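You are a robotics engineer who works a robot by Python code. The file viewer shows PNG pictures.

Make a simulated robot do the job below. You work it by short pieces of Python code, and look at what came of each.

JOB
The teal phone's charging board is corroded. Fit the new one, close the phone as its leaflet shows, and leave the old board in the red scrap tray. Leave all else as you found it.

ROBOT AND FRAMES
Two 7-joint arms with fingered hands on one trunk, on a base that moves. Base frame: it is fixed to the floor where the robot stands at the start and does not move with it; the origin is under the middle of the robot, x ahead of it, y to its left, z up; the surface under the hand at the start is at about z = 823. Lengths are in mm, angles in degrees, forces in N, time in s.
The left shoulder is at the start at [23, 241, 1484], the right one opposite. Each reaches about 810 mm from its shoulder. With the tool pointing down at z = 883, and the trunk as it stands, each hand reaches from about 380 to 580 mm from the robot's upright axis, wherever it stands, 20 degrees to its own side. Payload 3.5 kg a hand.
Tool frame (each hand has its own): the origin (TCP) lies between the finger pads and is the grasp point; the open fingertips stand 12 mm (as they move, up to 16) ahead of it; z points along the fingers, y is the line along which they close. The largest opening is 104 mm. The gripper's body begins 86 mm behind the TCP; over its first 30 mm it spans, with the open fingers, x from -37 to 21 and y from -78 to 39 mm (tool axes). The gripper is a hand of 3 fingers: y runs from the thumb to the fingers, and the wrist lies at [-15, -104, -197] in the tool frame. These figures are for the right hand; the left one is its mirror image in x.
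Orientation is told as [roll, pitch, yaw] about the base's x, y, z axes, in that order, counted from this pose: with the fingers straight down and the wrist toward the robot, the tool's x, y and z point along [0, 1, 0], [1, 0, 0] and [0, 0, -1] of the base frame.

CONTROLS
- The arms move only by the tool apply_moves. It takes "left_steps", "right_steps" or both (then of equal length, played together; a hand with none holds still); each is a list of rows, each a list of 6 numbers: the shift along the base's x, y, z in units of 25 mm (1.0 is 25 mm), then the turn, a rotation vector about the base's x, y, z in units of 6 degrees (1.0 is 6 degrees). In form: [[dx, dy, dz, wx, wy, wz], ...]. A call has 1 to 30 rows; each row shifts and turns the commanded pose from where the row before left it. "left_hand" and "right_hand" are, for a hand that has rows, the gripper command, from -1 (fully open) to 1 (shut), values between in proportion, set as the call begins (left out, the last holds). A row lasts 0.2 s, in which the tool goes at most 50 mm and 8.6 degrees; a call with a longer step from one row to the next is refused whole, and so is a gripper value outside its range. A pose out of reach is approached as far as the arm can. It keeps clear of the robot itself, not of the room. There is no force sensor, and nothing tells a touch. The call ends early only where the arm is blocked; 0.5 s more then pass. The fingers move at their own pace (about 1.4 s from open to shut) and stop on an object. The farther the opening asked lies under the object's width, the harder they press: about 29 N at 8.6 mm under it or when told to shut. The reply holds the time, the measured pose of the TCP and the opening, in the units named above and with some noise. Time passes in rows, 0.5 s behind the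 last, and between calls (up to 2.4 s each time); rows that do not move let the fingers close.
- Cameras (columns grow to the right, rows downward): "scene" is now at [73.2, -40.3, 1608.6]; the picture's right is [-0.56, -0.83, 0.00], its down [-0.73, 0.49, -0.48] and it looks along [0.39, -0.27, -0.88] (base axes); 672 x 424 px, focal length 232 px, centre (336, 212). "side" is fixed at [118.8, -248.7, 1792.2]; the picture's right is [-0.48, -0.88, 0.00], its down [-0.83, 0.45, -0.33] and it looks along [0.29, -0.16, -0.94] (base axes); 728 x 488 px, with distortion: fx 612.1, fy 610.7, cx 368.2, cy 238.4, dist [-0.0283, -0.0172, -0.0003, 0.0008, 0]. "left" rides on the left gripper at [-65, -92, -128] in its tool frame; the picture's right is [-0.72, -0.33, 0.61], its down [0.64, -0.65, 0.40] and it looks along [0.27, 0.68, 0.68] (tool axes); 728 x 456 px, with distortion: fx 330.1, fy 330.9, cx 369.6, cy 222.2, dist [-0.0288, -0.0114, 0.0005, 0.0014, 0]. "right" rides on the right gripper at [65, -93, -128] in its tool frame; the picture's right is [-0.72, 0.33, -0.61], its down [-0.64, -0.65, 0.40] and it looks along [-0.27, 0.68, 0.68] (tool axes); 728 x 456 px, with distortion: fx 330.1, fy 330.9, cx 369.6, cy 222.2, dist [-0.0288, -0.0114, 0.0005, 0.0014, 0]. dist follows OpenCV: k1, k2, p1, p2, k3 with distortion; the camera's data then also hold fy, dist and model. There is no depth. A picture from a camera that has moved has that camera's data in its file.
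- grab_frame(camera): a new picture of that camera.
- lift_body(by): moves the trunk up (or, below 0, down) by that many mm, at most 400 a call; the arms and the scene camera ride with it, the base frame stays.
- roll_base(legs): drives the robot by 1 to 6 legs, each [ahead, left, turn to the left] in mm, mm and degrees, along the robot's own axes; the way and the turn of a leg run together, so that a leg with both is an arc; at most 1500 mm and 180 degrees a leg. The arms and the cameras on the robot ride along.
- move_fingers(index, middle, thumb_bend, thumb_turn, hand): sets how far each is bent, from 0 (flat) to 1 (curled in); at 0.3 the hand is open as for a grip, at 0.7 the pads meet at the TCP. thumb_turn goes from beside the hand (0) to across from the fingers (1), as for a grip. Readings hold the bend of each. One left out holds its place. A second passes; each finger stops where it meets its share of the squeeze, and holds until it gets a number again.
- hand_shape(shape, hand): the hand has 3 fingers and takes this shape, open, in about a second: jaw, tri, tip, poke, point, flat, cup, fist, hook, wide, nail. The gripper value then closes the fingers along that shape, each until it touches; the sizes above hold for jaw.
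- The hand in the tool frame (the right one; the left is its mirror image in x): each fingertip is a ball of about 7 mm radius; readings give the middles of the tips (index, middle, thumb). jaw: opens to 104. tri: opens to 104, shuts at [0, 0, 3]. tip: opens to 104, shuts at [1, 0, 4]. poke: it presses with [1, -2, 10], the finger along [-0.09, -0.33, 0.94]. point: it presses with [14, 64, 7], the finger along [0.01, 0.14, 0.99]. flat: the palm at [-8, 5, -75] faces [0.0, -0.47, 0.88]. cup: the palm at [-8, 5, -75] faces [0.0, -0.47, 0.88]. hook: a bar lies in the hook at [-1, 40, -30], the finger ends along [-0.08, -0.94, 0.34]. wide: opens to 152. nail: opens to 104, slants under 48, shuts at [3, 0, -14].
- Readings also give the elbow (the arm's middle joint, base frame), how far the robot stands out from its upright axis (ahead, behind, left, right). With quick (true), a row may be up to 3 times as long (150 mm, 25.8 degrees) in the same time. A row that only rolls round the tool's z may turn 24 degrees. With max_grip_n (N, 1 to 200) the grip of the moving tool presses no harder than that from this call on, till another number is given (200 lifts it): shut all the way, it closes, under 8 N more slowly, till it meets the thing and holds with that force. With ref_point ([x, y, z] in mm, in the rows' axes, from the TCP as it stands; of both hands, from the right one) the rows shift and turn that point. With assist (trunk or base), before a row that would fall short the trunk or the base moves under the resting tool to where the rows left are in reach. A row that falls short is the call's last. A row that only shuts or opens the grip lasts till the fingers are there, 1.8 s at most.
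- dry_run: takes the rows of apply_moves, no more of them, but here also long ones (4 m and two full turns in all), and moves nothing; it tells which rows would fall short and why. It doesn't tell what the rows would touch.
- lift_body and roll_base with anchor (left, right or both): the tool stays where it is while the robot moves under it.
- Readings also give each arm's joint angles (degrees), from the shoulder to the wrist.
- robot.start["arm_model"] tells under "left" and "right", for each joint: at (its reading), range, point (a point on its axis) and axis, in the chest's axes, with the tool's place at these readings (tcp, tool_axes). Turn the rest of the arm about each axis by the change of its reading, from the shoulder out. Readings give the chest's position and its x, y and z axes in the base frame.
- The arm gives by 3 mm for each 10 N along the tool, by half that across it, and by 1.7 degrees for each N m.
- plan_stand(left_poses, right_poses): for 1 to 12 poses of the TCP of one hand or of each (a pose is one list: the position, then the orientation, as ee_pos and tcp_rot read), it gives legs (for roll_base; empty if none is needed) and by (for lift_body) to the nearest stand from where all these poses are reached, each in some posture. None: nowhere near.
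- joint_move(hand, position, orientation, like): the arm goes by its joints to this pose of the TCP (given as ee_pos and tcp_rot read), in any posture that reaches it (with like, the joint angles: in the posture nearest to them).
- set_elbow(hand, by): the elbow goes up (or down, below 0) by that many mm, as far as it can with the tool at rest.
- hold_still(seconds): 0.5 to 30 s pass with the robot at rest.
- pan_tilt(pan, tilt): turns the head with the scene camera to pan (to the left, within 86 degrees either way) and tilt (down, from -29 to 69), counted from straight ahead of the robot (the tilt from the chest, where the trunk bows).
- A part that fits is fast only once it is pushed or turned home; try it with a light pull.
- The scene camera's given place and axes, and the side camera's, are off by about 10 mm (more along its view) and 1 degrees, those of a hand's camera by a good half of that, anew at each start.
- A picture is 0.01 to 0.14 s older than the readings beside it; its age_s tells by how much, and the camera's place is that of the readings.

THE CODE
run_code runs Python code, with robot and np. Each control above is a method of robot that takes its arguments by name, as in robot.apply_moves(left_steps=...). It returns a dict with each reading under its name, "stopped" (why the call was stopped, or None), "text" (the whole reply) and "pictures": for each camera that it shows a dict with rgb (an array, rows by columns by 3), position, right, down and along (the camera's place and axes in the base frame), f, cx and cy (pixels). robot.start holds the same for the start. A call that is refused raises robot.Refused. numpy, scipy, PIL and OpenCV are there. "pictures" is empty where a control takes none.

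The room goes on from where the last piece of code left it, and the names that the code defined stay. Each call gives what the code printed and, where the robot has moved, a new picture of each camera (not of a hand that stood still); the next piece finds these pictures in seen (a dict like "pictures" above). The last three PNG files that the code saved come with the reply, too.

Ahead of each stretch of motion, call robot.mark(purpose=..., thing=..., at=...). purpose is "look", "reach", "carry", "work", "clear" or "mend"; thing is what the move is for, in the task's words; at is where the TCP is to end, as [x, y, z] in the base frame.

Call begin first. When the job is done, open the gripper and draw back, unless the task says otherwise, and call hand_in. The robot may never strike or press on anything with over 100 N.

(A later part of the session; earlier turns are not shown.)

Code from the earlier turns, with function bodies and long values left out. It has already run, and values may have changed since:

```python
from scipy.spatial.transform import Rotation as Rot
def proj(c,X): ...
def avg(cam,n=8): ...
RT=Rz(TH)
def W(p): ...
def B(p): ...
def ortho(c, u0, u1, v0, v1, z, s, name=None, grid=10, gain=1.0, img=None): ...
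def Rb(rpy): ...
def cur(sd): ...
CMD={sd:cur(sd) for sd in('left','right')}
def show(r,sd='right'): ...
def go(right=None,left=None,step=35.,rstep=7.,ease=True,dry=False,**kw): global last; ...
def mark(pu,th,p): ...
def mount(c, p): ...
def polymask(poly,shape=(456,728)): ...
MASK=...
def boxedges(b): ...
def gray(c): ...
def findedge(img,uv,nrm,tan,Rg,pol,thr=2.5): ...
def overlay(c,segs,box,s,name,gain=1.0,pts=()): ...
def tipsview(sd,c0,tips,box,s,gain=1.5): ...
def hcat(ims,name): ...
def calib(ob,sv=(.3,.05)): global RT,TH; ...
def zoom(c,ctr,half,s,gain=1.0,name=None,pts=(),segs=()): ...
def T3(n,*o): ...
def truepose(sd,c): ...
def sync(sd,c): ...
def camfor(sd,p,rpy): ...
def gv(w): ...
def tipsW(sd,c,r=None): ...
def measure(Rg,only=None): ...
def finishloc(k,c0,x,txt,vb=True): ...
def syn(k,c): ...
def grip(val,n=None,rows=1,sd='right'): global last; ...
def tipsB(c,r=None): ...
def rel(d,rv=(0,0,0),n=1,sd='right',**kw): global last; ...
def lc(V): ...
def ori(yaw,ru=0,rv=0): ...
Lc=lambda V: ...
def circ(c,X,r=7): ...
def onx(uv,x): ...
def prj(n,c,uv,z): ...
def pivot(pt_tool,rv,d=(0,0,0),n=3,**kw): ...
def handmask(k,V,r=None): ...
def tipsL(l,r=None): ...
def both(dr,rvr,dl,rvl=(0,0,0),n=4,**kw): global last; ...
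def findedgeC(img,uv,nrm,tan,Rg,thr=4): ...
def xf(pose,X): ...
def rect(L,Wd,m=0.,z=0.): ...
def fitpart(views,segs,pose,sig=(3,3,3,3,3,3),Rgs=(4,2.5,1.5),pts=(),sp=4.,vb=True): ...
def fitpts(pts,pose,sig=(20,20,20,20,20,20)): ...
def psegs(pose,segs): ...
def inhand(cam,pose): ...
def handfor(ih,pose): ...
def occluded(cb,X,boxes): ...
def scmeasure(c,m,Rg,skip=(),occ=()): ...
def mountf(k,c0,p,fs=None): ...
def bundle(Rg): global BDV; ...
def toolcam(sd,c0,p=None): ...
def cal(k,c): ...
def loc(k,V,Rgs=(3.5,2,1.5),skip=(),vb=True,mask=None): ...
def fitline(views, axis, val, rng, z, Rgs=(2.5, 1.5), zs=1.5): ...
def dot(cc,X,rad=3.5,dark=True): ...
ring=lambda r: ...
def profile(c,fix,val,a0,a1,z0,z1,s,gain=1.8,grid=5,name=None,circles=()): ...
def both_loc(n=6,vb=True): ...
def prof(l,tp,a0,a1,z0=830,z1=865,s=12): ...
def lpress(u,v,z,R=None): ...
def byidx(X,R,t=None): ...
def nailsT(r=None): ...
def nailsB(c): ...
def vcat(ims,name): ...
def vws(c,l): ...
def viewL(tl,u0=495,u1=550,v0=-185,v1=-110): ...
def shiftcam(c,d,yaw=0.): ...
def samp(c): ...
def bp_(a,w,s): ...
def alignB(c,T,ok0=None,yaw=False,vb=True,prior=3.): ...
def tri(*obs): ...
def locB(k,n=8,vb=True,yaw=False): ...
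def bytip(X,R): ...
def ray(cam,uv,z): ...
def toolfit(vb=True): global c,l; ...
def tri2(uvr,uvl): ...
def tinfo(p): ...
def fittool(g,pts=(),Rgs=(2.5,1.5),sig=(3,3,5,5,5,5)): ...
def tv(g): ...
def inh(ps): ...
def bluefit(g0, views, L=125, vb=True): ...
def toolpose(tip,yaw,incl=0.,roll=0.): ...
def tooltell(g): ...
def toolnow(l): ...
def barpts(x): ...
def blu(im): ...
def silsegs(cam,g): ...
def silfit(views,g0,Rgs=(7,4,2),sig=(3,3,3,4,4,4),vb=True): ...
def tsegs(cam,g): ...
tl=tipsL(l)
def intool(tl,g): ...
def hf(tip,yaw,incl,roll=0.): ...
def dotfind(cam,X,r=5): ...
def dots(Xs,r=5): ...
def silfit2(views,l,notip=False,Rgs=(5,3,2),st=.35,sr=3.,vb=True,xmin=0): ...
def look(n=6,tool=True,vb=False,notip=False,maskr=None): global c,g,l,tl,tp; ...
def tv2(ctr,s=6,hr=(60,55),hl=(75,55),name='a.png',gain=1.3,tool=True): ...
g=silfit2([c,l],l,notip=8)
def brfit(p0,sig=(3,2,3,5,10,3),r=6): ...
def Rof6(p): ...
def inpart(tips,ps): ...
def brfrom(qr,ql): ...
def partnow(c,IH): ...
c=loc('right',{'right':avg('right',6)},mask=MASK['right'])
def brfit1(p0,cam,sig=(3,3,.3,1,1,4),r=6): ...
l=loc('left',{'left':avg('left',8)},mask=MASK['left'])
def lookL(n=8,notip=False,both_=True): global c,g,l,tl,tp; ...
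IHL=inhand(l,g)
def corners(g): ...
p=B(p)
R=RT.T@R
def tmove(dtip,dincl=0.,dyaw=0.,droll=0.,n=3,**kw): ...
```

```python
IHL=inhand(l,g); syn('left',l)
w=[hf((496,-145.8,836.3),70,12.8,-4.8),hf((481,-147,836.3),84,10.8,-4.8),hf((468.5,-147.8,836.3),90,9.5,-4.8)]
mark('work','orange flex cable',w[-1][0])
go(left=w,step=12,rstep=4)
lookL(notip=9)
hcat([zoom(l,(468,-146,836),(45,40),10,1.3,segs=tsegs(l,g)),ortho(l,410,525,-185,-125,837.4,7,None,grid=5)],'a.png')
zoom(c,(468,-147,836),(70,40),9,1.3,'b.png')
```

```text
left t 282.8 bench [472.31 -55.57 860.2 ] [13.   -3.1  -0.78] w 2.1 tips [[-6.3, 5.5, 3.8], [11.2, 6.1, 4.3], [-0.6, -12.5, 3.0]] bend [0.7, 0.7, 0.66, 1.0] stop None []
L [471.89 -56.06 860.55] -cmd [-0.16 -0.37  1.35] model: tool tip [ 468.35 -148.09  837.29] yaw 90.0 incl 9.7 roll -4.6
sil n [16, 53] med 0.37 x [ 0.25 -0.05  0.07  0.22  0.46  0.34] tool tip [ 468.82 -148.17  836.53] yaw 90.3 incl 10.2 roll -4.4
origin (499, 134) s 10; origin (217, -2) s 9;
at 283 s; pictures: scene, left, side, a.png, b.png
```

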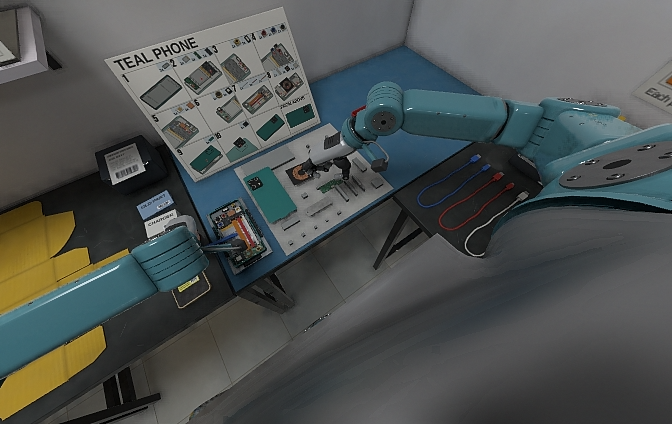

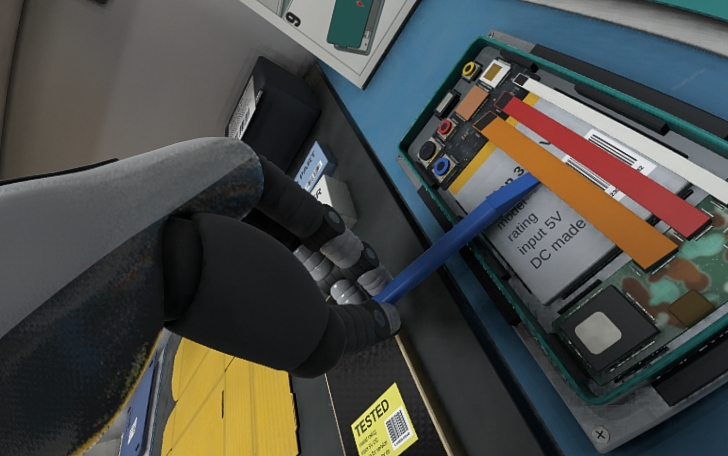

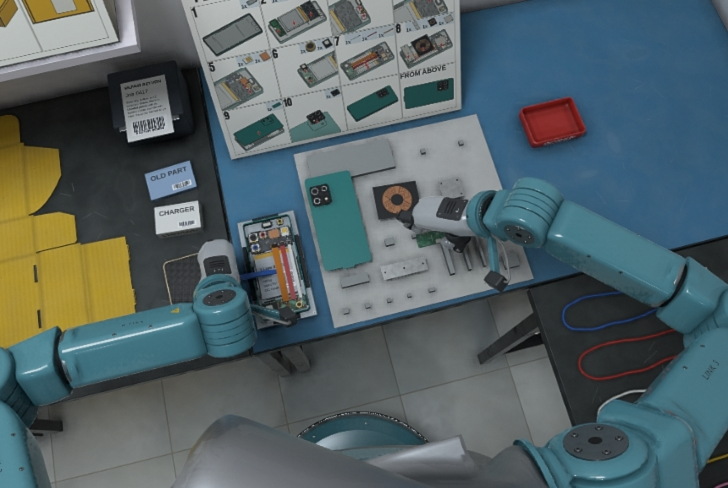

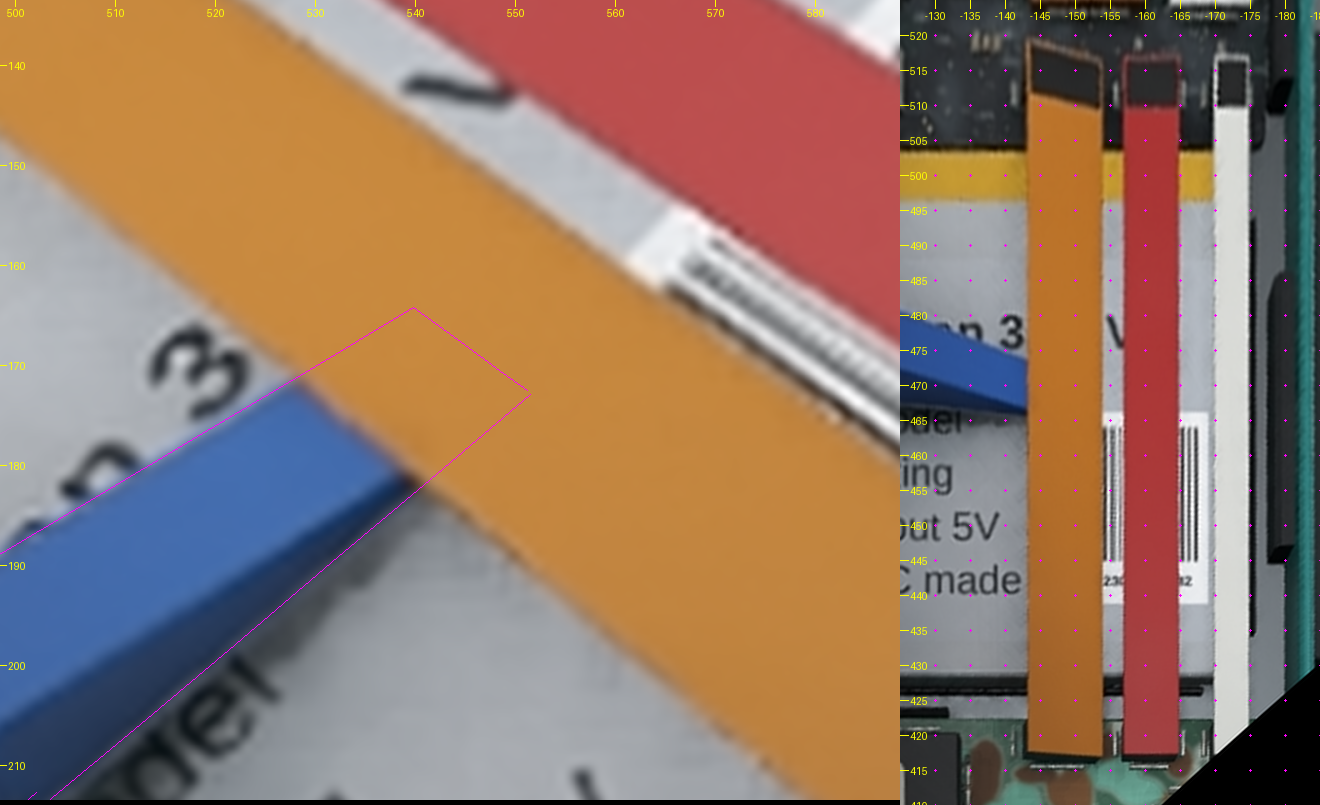

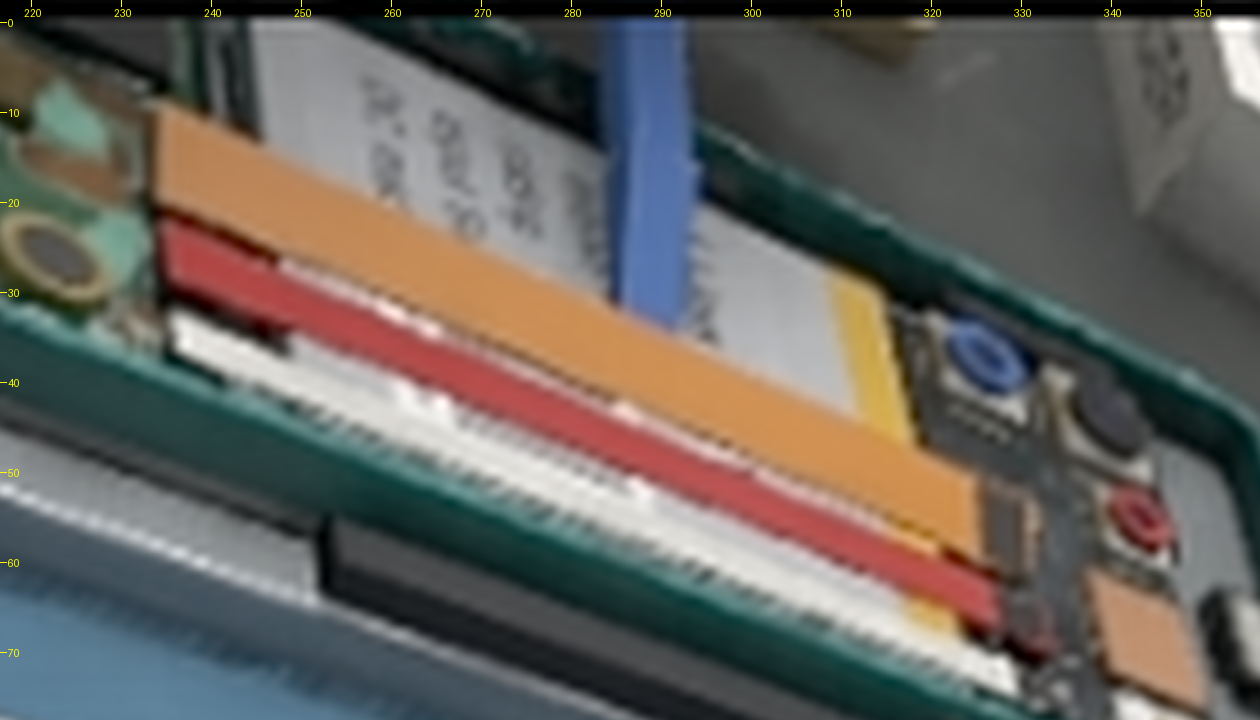

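```python
IHL=inhand(l,g)
FW={'o':11.2,'r':8.2,'w':5.2}
def FSEG(k): return rect(100.6,FW[k],.8)
def flexfit(k,p0,sig=(2,2,1.5,8,2,2),Rgs=(4,2.5,1.5),views=None,vb=True):
    return fitpart(views or [(c,MASK['right']),(l,MASK['left'])],FSEG(k),p0,sig=sig,Rgs=Rgs,sp=3.,vb=vb)
def onwedge(fp): print('flex in tool',((xf(fp,[(0,0,0),(50,0,0),(-50,0,0)])-g[:3])@Rof6(g)).round(2).tolist())
tmove((-.7,-3.9,-.3),-.5,n=3)
lookL(notip=13); fp=flexfit('o',(467.6,-148.8,838.3,22,0,0)); onwedge(fp)
hcat([zoom(l,(468,-146,836),(150,110),3,1.3,segs=psegs(fp,FSEG('o'))),zoom(c,(468,-147,836),(70,40),6,1.3,segs=psegs(fp,FSEG('o')))],'a.png')
```

```text
left t 283.8 bench [470.36 -58.36 857.4 ] [12.6  -2.7  -0.68] w 2.1 tips [[-6.3, 5.5, 3.8], [11.2, 6.1, 4.3], [-0.6, -12.5, 3.0]] bend [0.7, 0.7, 0.66, 1.0] stop None []
L [469.96 -58.99 857.69] -cmd [-1.39  0.39 -0.41] model: tool tip [ 466.85 -151.28  834.35] yaw 90.3 incl 9.8 roll -4.7
sil n [16, 49] med 0.37 x [ 0.13 -0.05  0.11  0.01 -1.16 -0.05] tool tip [ 466.88 -151.8   836.32] yaw 90.3 incl 8.6 roll -4.7
pose [ 467.42 -149.21  837.92   21.1     0.54   -0.07] n [67, 76] med 0.18 sd [0.06 0.02 0.06 0.41 0.09 0.04]
flex in tool [[-2.8, 0.46, 1.23], [-2.46, 50.32, 4.91], [-3.14, -49.4, -2.44]]
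origin (382, 66) s 3; origin (217, -2) s 6;
at 284 s; pictures: scene, side, a.png
```

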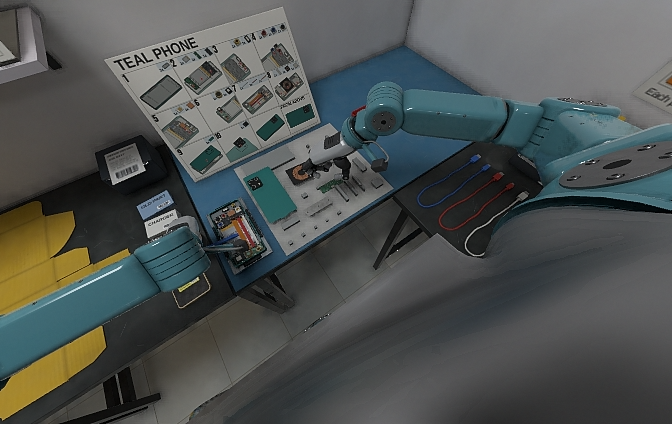

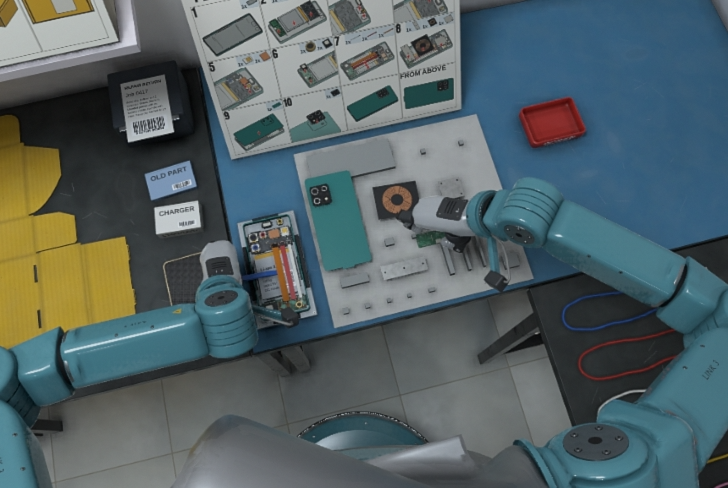

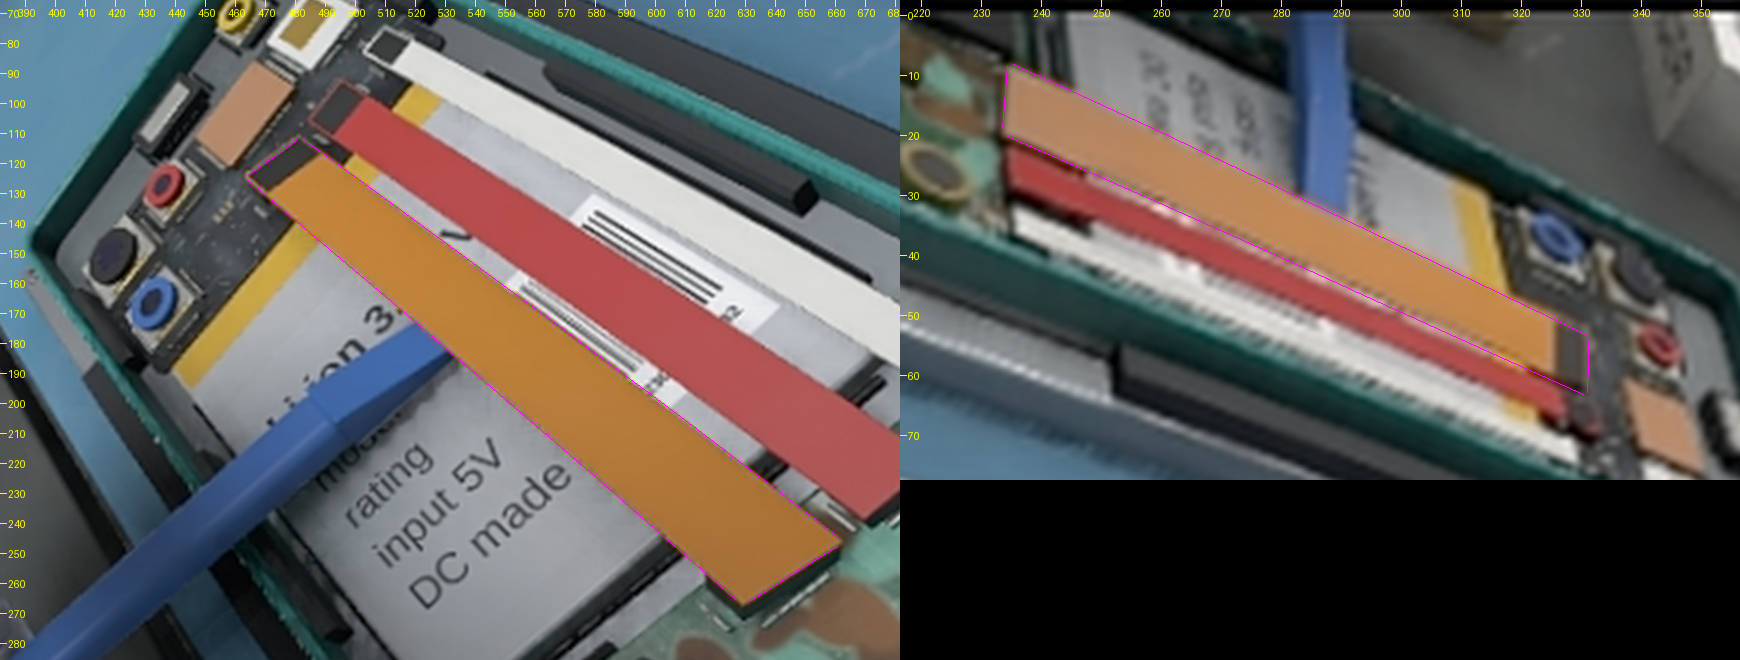

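```python
mark('carry','orange flex cable',(515,-195,856))
p,R=CMD['left']; t0=B(p)+RT.T@R@IHL[0]; print(t0)
syn('left',l); IHL=inhand(l,toolpose((466.9,-151.6,835.2),90.3,9.3,-4.7))
w=[hf((467.2,-152.8,838.5),90.3,8,-4.7),hf((467.2,-153,843),90.3,5,-4.7),hf((468,-154,851),90,1,-4.7)]
go(left=w,step=3.5,rstep=2.5)
lookL(notip=13); fp=flexfit('o',np.r_[xf(g,[(-3.5,0,1.6)])[0],15,0,0],Rgs=(6,4,2,1.5)); onwedge(fp)
hcat([zoom(l,fp[:3],(150,110),3,1.3,segs=psegs(fp,FSEG('o'))),zoom(c,fp[:3],(70,40),6,1.3,segs=psegs(fp,FSEG('o')))],'a.png')
```

```text
[ 468.27 -151.79  835.24]
left t 285.3 bench [471.21 -60.   861.3 ] [ 3.8  -2.9  -0.78] w 2.1 tips [[-6.3, 5.5, 3.8], [11.2, 6.1, 4.3], [-0.6, -12.5, 3.0]] bend [0.7, 0.7, 0.66, 1.0] stop None []
L [471.28 -59.66 860.32] -cmd [-0.26 -0.53  0.43] model: tool tip [ 467.48 -154.59  852.15] yaw 89.8 incl 0.6 roll -4.6
sil n [7, 50] med 0.25 x [-0.03 -0.11  0.08  0.03  0.26 -0.82] tool tip [ 465.99 -154.52  851.92] yaw 89.0 incl 0.8 roll -4.6
pose [ 468.79 -150.83  852.12   42.91   -0.68    0.34] n [46, 41] med 0.25 sd [0.1  0.04 0.07 0.47 0.13 0.09]
flex in tool [[-3.74, 2.72, 0.36], [-4.68, 52.49, 4.99], [-2.8, -47.06, -4.27]]
origin (386, 62) s 3; origin (226, -12) s 6;
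at 285 s; pictures: scene, left, side, a.png
```

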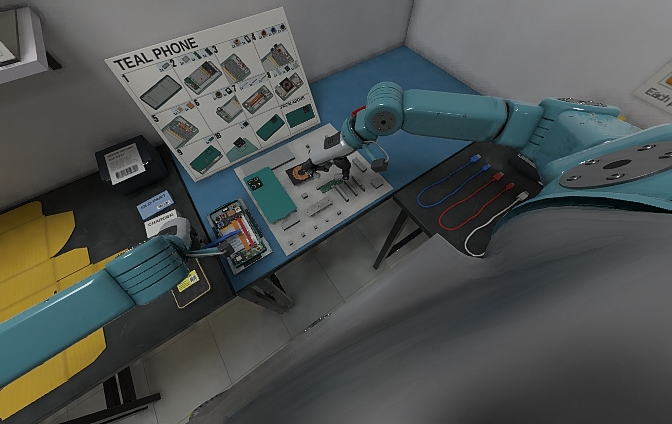

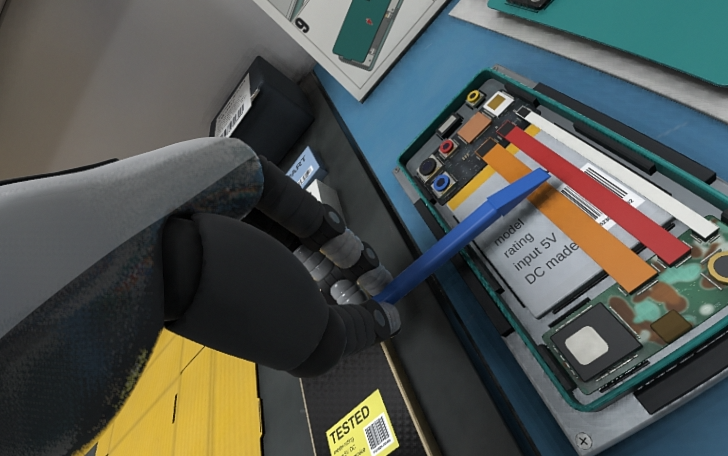

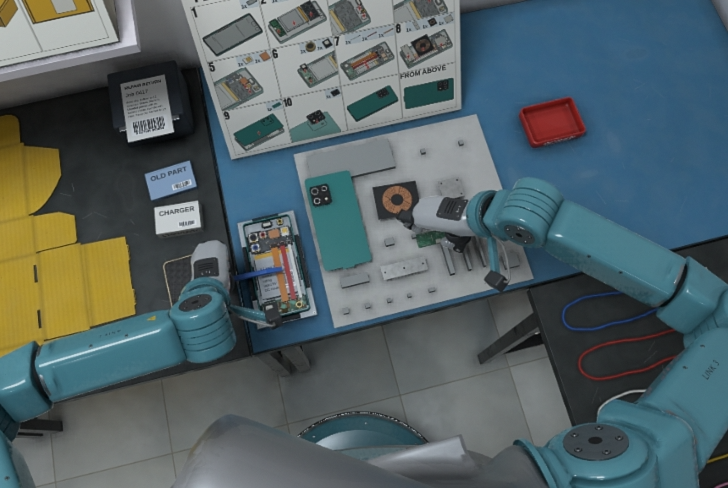

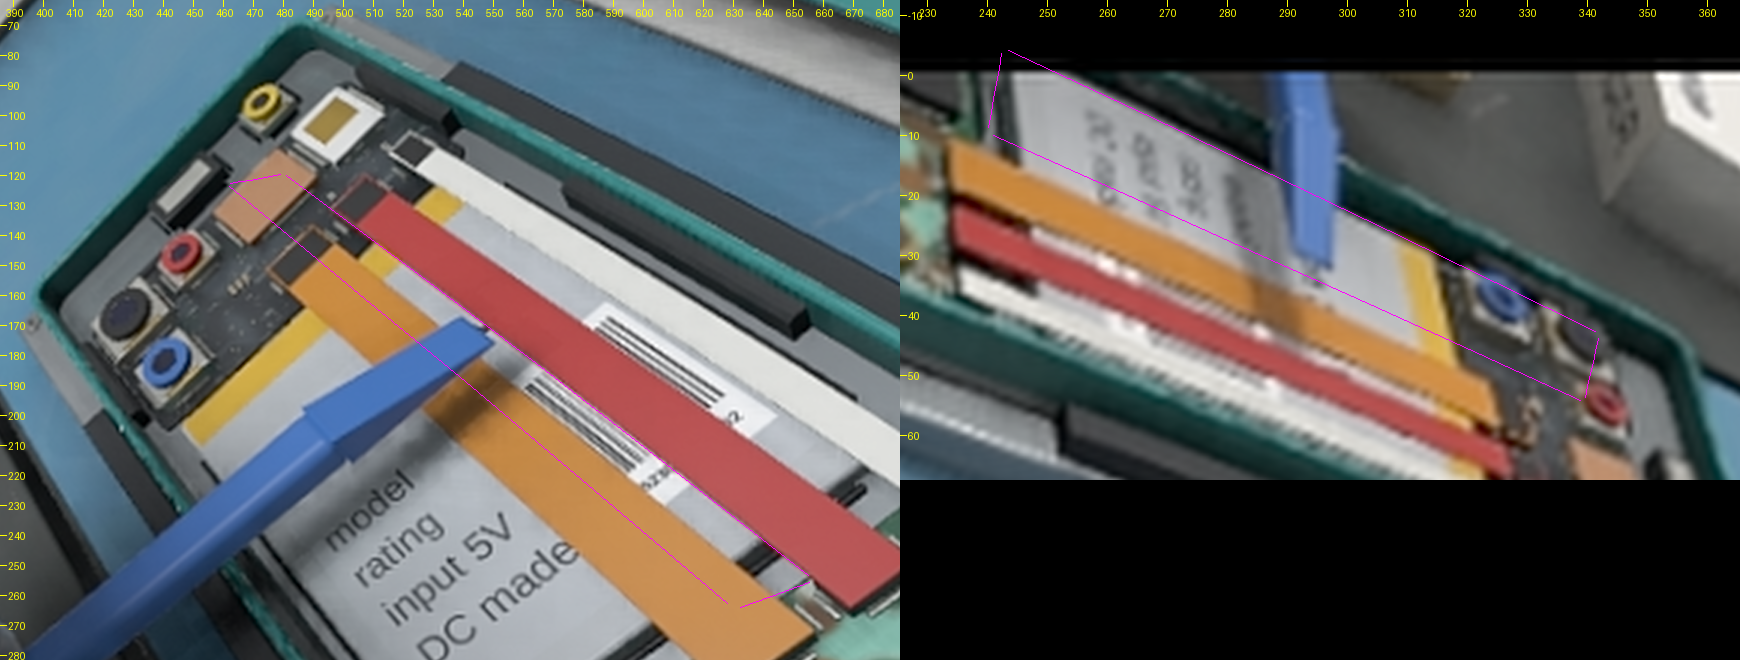

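```python
lookL(10); g=silfit2([c,l],l,st=1.,sr=2.)
print(tri2((290.7,28.3),(550.8,175.8)),tri2((297.3,31.5),(539,167.2)))
fp=flexfit('o',(467.6,-147.6,836.4,0,0,0)); fr=flexfit('r',(467.6,-161,836.4,0,0,0)); fw=flexfit('w',(467.6,-172.7,836.4,0,0,0))
hcat([zoom(l,(545,172),(30,25),12,1.3,segs=tsegs(l,g)),zoom(c,(294,25),(25,25),12,1.3,segs=tsegs(c,g))],'a.png')
a=ortho(l,505,522,-180,-136,836.4,20,None,grid=2,gain=1.5); b=ortho(l,411,428,-180,-136,836.4,20,None,grid=2,gain=1.3); vcat([a,b],'b.png')
```

```text
L [471.29 -59.67 860.32] -cmd [-0.26 -0.53  0.43] model: tool tip [ 467.48 -154.59  852.14] yaw 89.8 incl 0.6 roll -4.6
sil n [19, 63] med 0.26 x [-0.49 -0.18  0.12  0.5   1.47  0.32] tool tip [ 467.68 -153.95  849.81] yaw 90.0 incl 2.1 roll -4.1
sil n [20, 61] med 0.26 x [-0.5  -0.86  0.93  0.58  1.95  0.71] tool tip [ 467.66 -153.88  849.84] yaw 90.4 incl 2.6 roll -4.0
(array([ 463.53, -153.49,  850.97]), [0.02, 0.02]) (array([ 470.39, -153.37,  850.88]), [0.06, 0.06])
pose [ 468.02 -147.57  836.13    2.82    0.67   -0.12] n [73, 70] med 0.21 sd [0.06 0.02 0.05 0.52 0.09 0.04]
pose [ 466.65 -161.09  836.39    2.49    0.04   -0.01] n [70, 65] med 0.13 sd [0.08 0.02 0.04 0.59 0.08 0.04]
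pose [ 467.74 -172.51  837.06    8.14    0.03   -0.07] n [54, 71] med 0.14 sd [0.08 0.02 0.05 0.8  0.09 0.04]
origin (515, 147) s 12; origin (269, 0) s 12;
at 285 s; pictures: a.png, b.png
```

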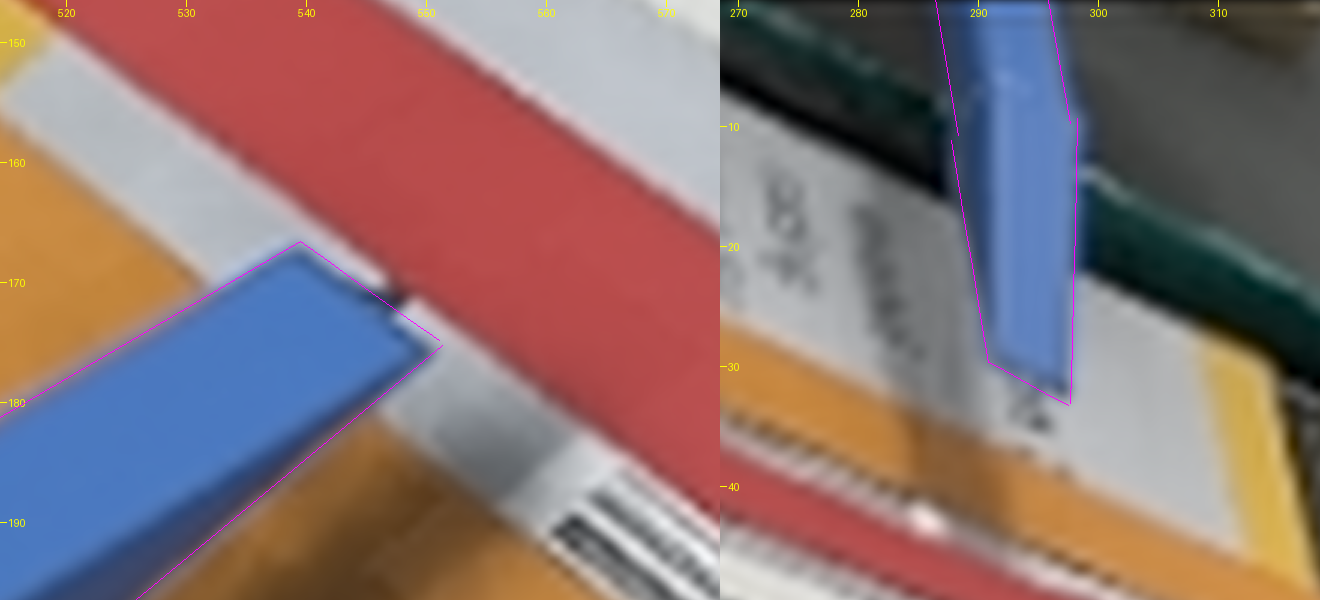

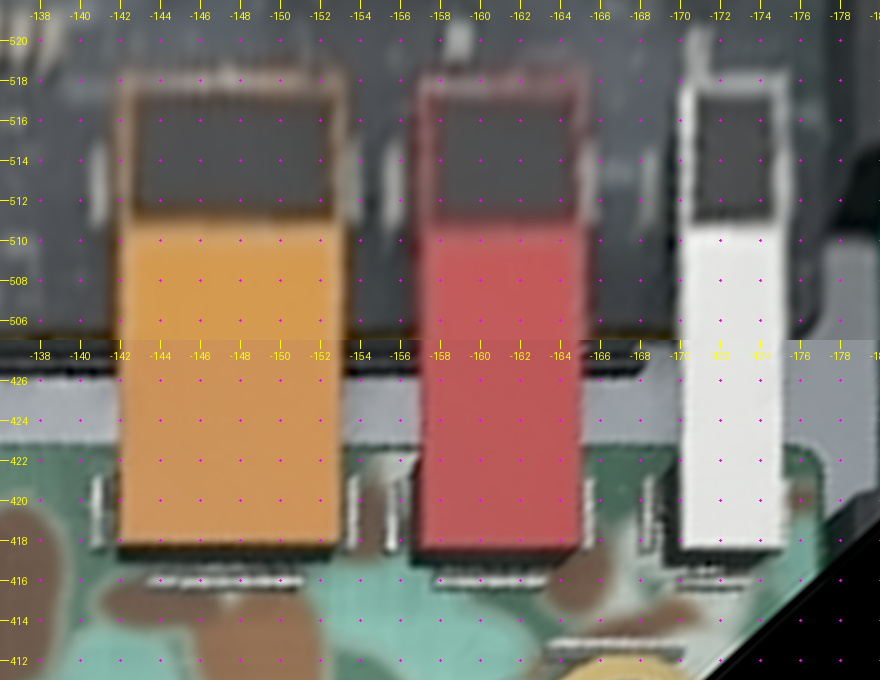

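```python
IHL=inhand(l,toolpose((467.2,-153.5,850.2),90.1,2.0,-4.5)); IHL0=IHL; syn('left',l)
mark('mend','orange flex cable',(554,-64,866))
pL,RL=hf((505.3,-138.3,834.7),60,15.5,-18.5)
go(left=[hf((490,-141,848),72,10,-12),(pL+[0,.5,5],RL),(pL,RL)],step=16,rstep=6)
lookL(); print(corners(g))
tv2((508,-141,836),hr=(25,22),hl=(36,30),s=13)
```

```text
left t 287.2 bench [554.79 -63.13 863.9 ] [ 17.7   11.1  -27.68] w 0.2 tips [[-6.3, 5.5, 3.8], [12.4, 6.6, 4.2], [0.3, -12.4, 3.5]] bend [0.7, 0.7, 0.67, 1.0] stop None []
L [555.17 -62.68 865.23] -cmd [ 0.27  1.26 -0.02] model: tool tip [ 505.58 -136.91  834.33] yaw 60.0 incl 15.7 roll -17.9
sil n [41, 58] med 0.37 x [ 0.24  0.16 -0.07  1.06  0.37 -0.63] tool tip [ 504.67 -136.49  833.9 ] yaw 59.2 incl 15.9 roll -17.1
[[ 507.73 -137.97  832.86]
 [ 501.62 -135.02  834.94]]
origin (296, 28) s 13; origin (505, 130) s 13;
at 287 s; pictures: scene, left, side, a.png
```

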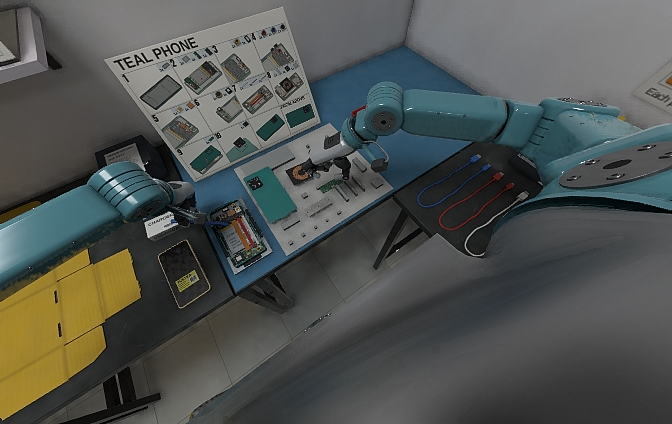

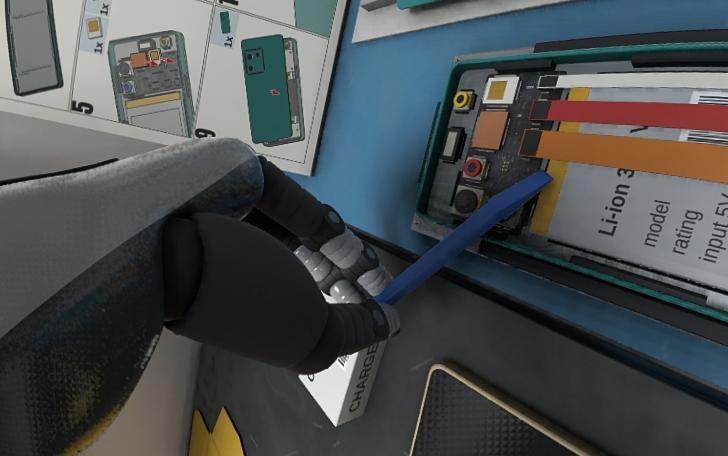

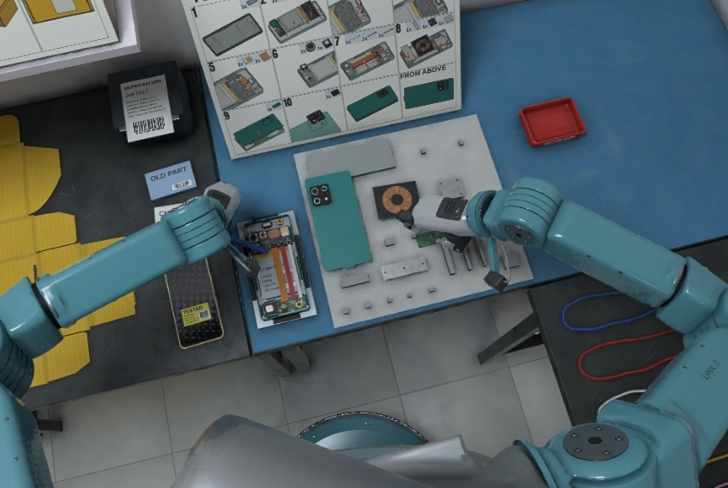

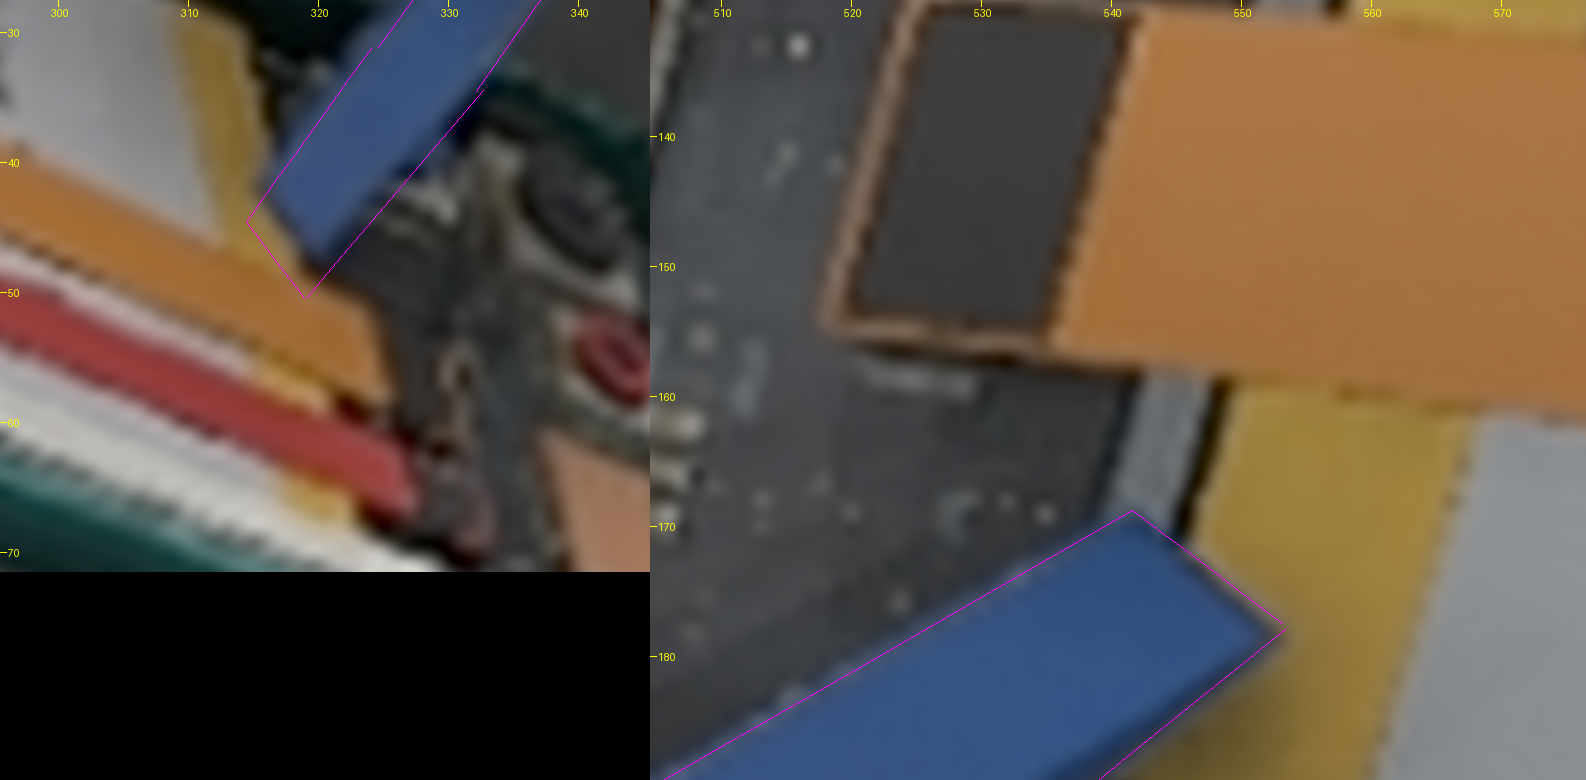

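```python
def tipat(z,notip=False,vb=True):
    global l,g,tl,c
    l=loc('left',{'left':avg('left',8)},vb=False,mask=MASK['left']); tl=tipsL(l)
    g=silfit2([l],l,notip=notip,st=.15 if notip else .3,sr=1.,vb=False); X=ray(l,proj(l,W(g[:3])),z)
    if vb: print('L',l['tcp'],'-cmd',l['tcp']-B(CMD['left'][0]),'model tip',toolnow(l)[:3],'fit',g[:3],'at z',X)
    return X
X=tipat(835.7)
rel((506.0-X[0],-142.2-X[1],0),n=3,sd='left')
X=tipat(835.5,5)
zoom(l,(508,-141,836),(36,30),13,1.3,'a.png',segs=tsegs(l,g))
```

```text
L [555.18 -62.68 865.23] -cmd [ 0.27  1.26 -0.02] model tip [ 505.58 -136.91  834.33] fit [ 504.09 -136.33  835.48] at z [ 504.01 -136.31  835.7 ]
left t 288.1 bench [558.6  -68.95 865.  ] [ 17.7   11.   -27.48] w 0.2 tips [[-6.3, 5.5, 3.8], [11.1, 6.1, 3.3], [0.3, -12.4, 3.5]] bend [0.7, 0.7, 0.67, 1.0] stop None []
L [557.43 -68.25 865.11] -cmd [ 0.54  1.58 -0.15] model tip [ 508.1  -142.66  834.25] fit [ 507.36 -142.26  834.36] at z [ 506.92 -142.13  835.5 ]
origin (507, 145) s 13;
at 288 s; pictures: scene, left, side, a.png
```

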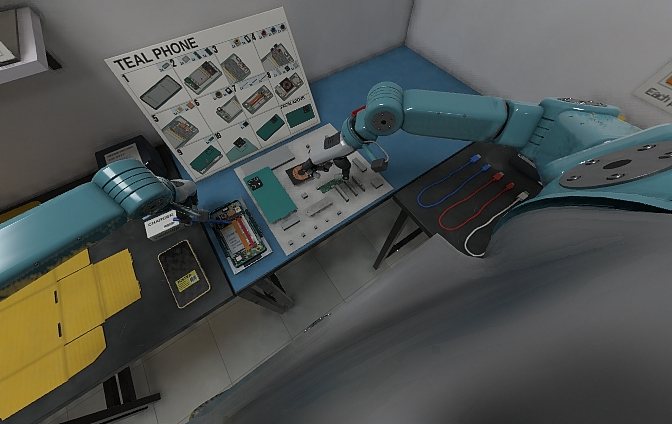

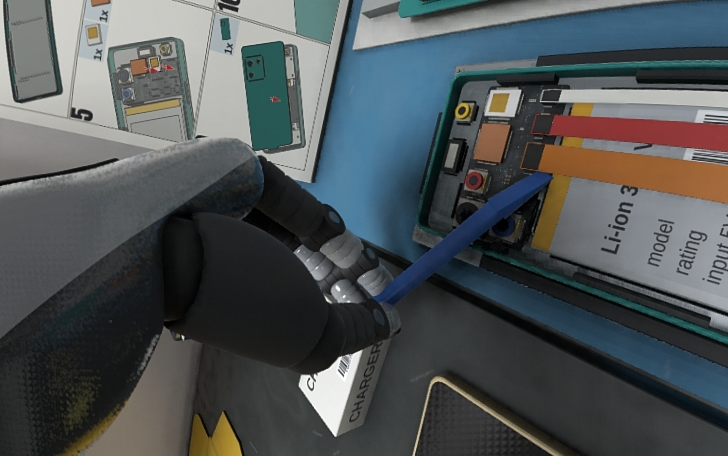

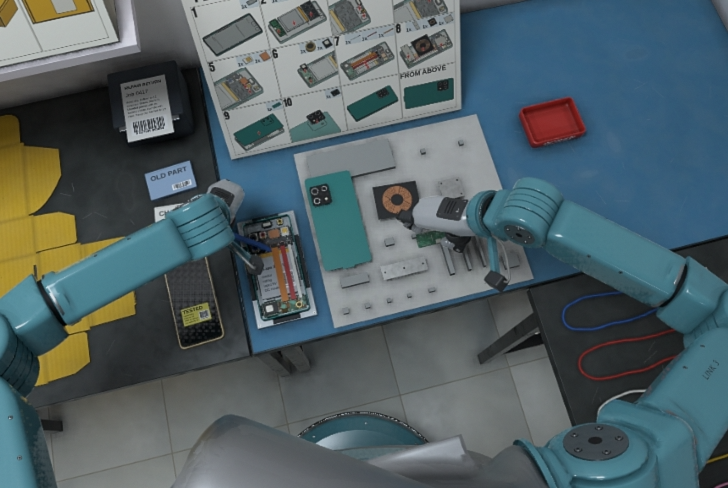

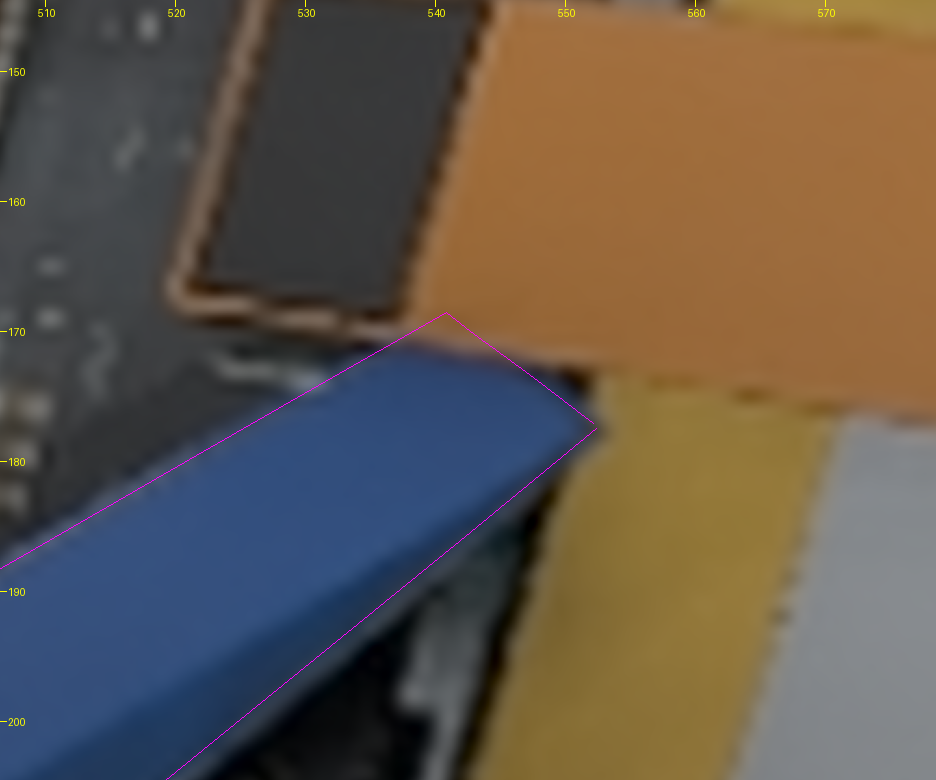

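```python
syn('left',l)
w=[hf((506.6,-144.9,834.7),60,15,-3.5),hf((497,-146.3,834.8),70,12.8,-4.6),hf((482,-147.8,834.8),84,10,-4.6),hf((468.8,-150,834.8),90,8.3,-4.6)]
go(left=w,step=12,rstep=4.5)
X=tipat(835.8,10); c=loc('right',{'right':avg('right',6)},vb=False,mask=MASK['right'])
fp=flexfit('o',(467.6,-148.8,837.8,17,0,0))
hcat([zoom(l,(468,-146,836),(150,110),3,1.3,segs=psegs(fp,FSEG('o'))+tsegs(l,g)),zoom(c,(468,-147,836),(70,40),6,1.3,segs=psegs(fp,FSEG('o')))],'a.png')
```

```text
left t 290.9 bench [473.84 -60.96 854.8 ] [10.1  -2.6  -1.08] w 0.2 tips [[-6.3, 5.5, 3.8], [11.1, 6.1, 3.3], [0.3, -12.4, 3.5]] bend [0.7, 0.7, 0.67, 1.0] stop None []
L [472.73 -59.98 855.59] -cmd [-0.33 -2.13  0.45] model tip [ 468.39 -152.15  835.34] fit [ 465.9  -152.47  837.2 ] at z [ 466.86 -152.57  835.8 ]
pose [ 467.47 -149.28  837.98   22.01    0.54   -0.12] n [69, 76] med 0.19 sd [0.05 0.02 0.06 0.37 0.09 0.04]
origin (384, 73) s 3; origin (217, -2) s 6;
at 292 s; pictures: scene, left, side, a.png
```

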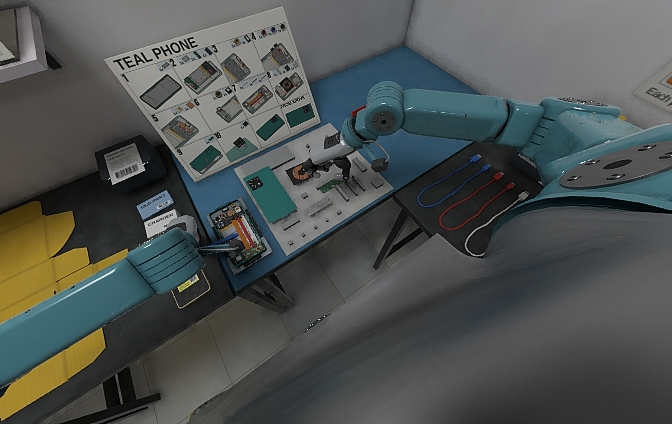

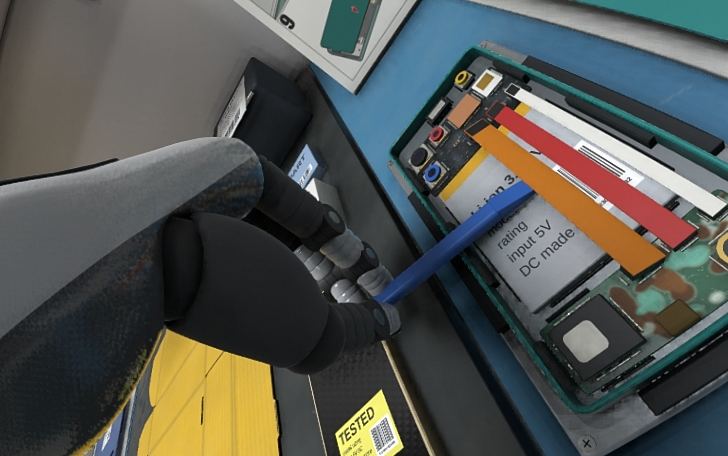

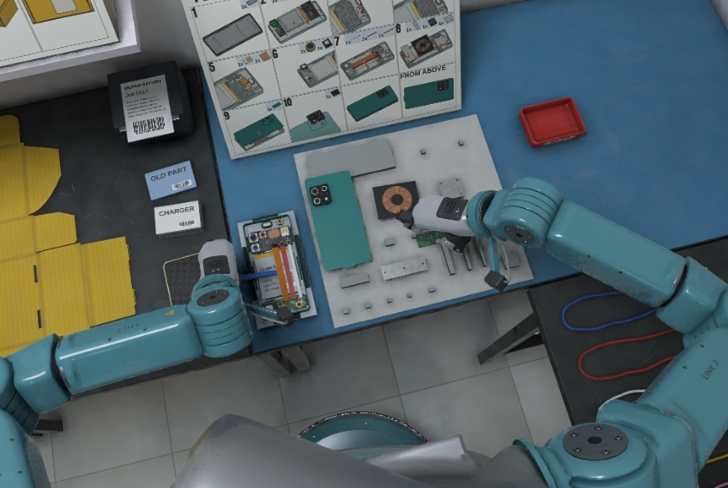

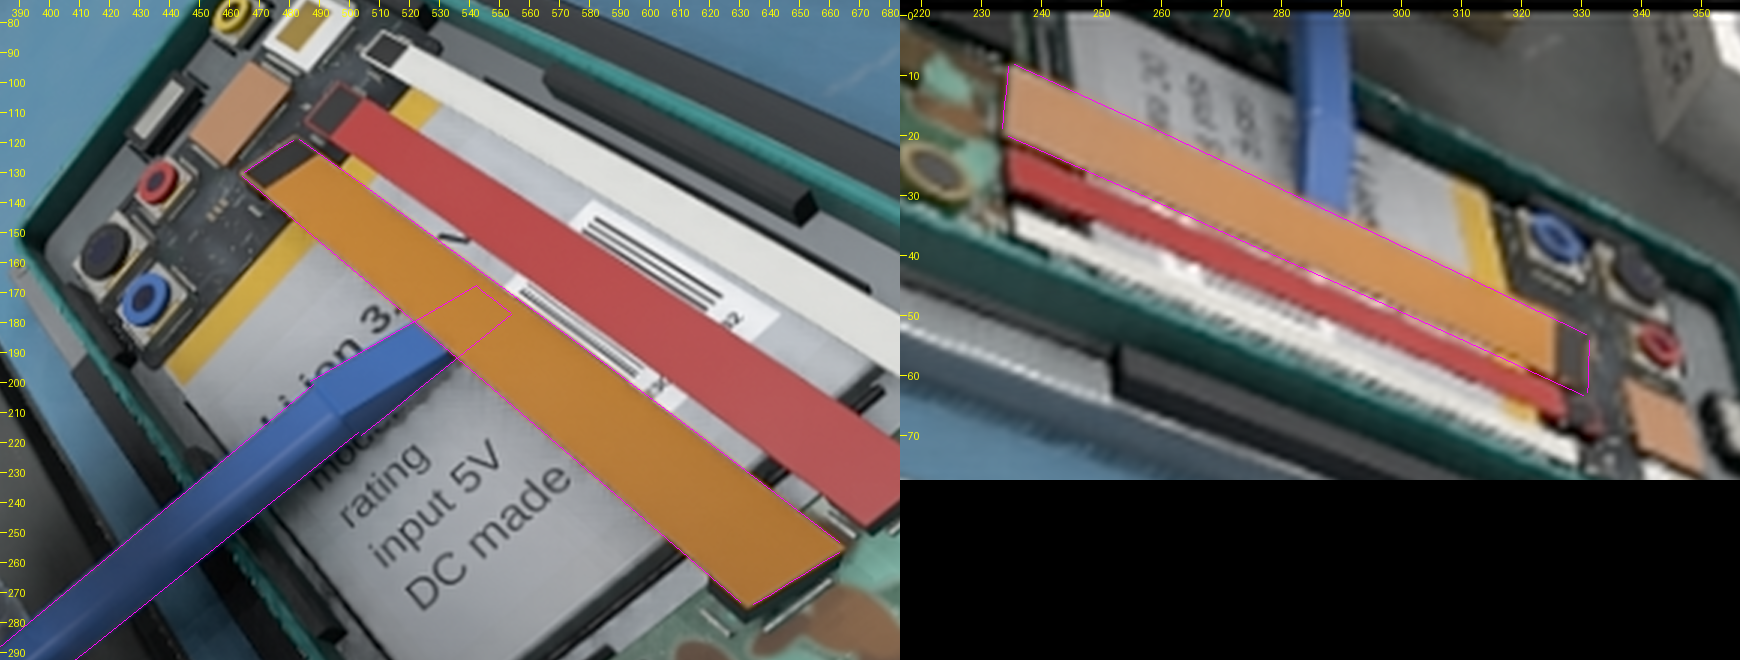

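```python
syn('left',l); t0=toolnow(l)[:3]; tooltell(toolnow(l))
w=[hf(t0+d,89.8,i,-4.6) for d,i in(((.6,-1.3,.4),6.6),((.8,-3.3,1.6),4.9),((.8,-5.3,3.2),2.9),((.8,-6.3,5.7),.4),((.8,-6.5,11),-3))]
mark('carry','orange flex cable',(515,-195,856))
go(left=w,step=2.5,rstep=1.6,ease=False)
lookL(notip=13)
hcat([zoom(l,(468,-155,845),(150,110),3,1.3),zoom(c,(468,-155,845),(70,40),6,1.3)],'a.png')
```

```text
tool tip [ 468.39 -152.15  835.34] yaw 90.0 incl 8.2 roll -4.7
left t 293.9 bench [475.67 -65.13 848.1 ] [-1.3  -3.3  -0.58] w 1.1 tips [[-6.3, 5.5, 3.8], [11.1, 6.1, 3.3], [-1.0, -12.6, 3.3]] bend [0.7, 0.7, 0.67, 1.0] stop None []
L [474.4  -64.43 848.36] -cmd [ 0.62 -0.12  0.12] model: tool tip [ 470.13 -158.78  846.58] yaw 90.0 incl -3.1 roll -4.3
sil n [16, 45] med 0.27 x [ 0.29  0.03  0.16  0.26 -0.61  0.29] tool tip [ 470.75 -159.05  847.72] yaw 90.3 incl -3.7 roll -4.1
origin (392, 73) s 3; origin (222, -3) s 6;
at 294 s; pictures: scene, left, side, a.png
```

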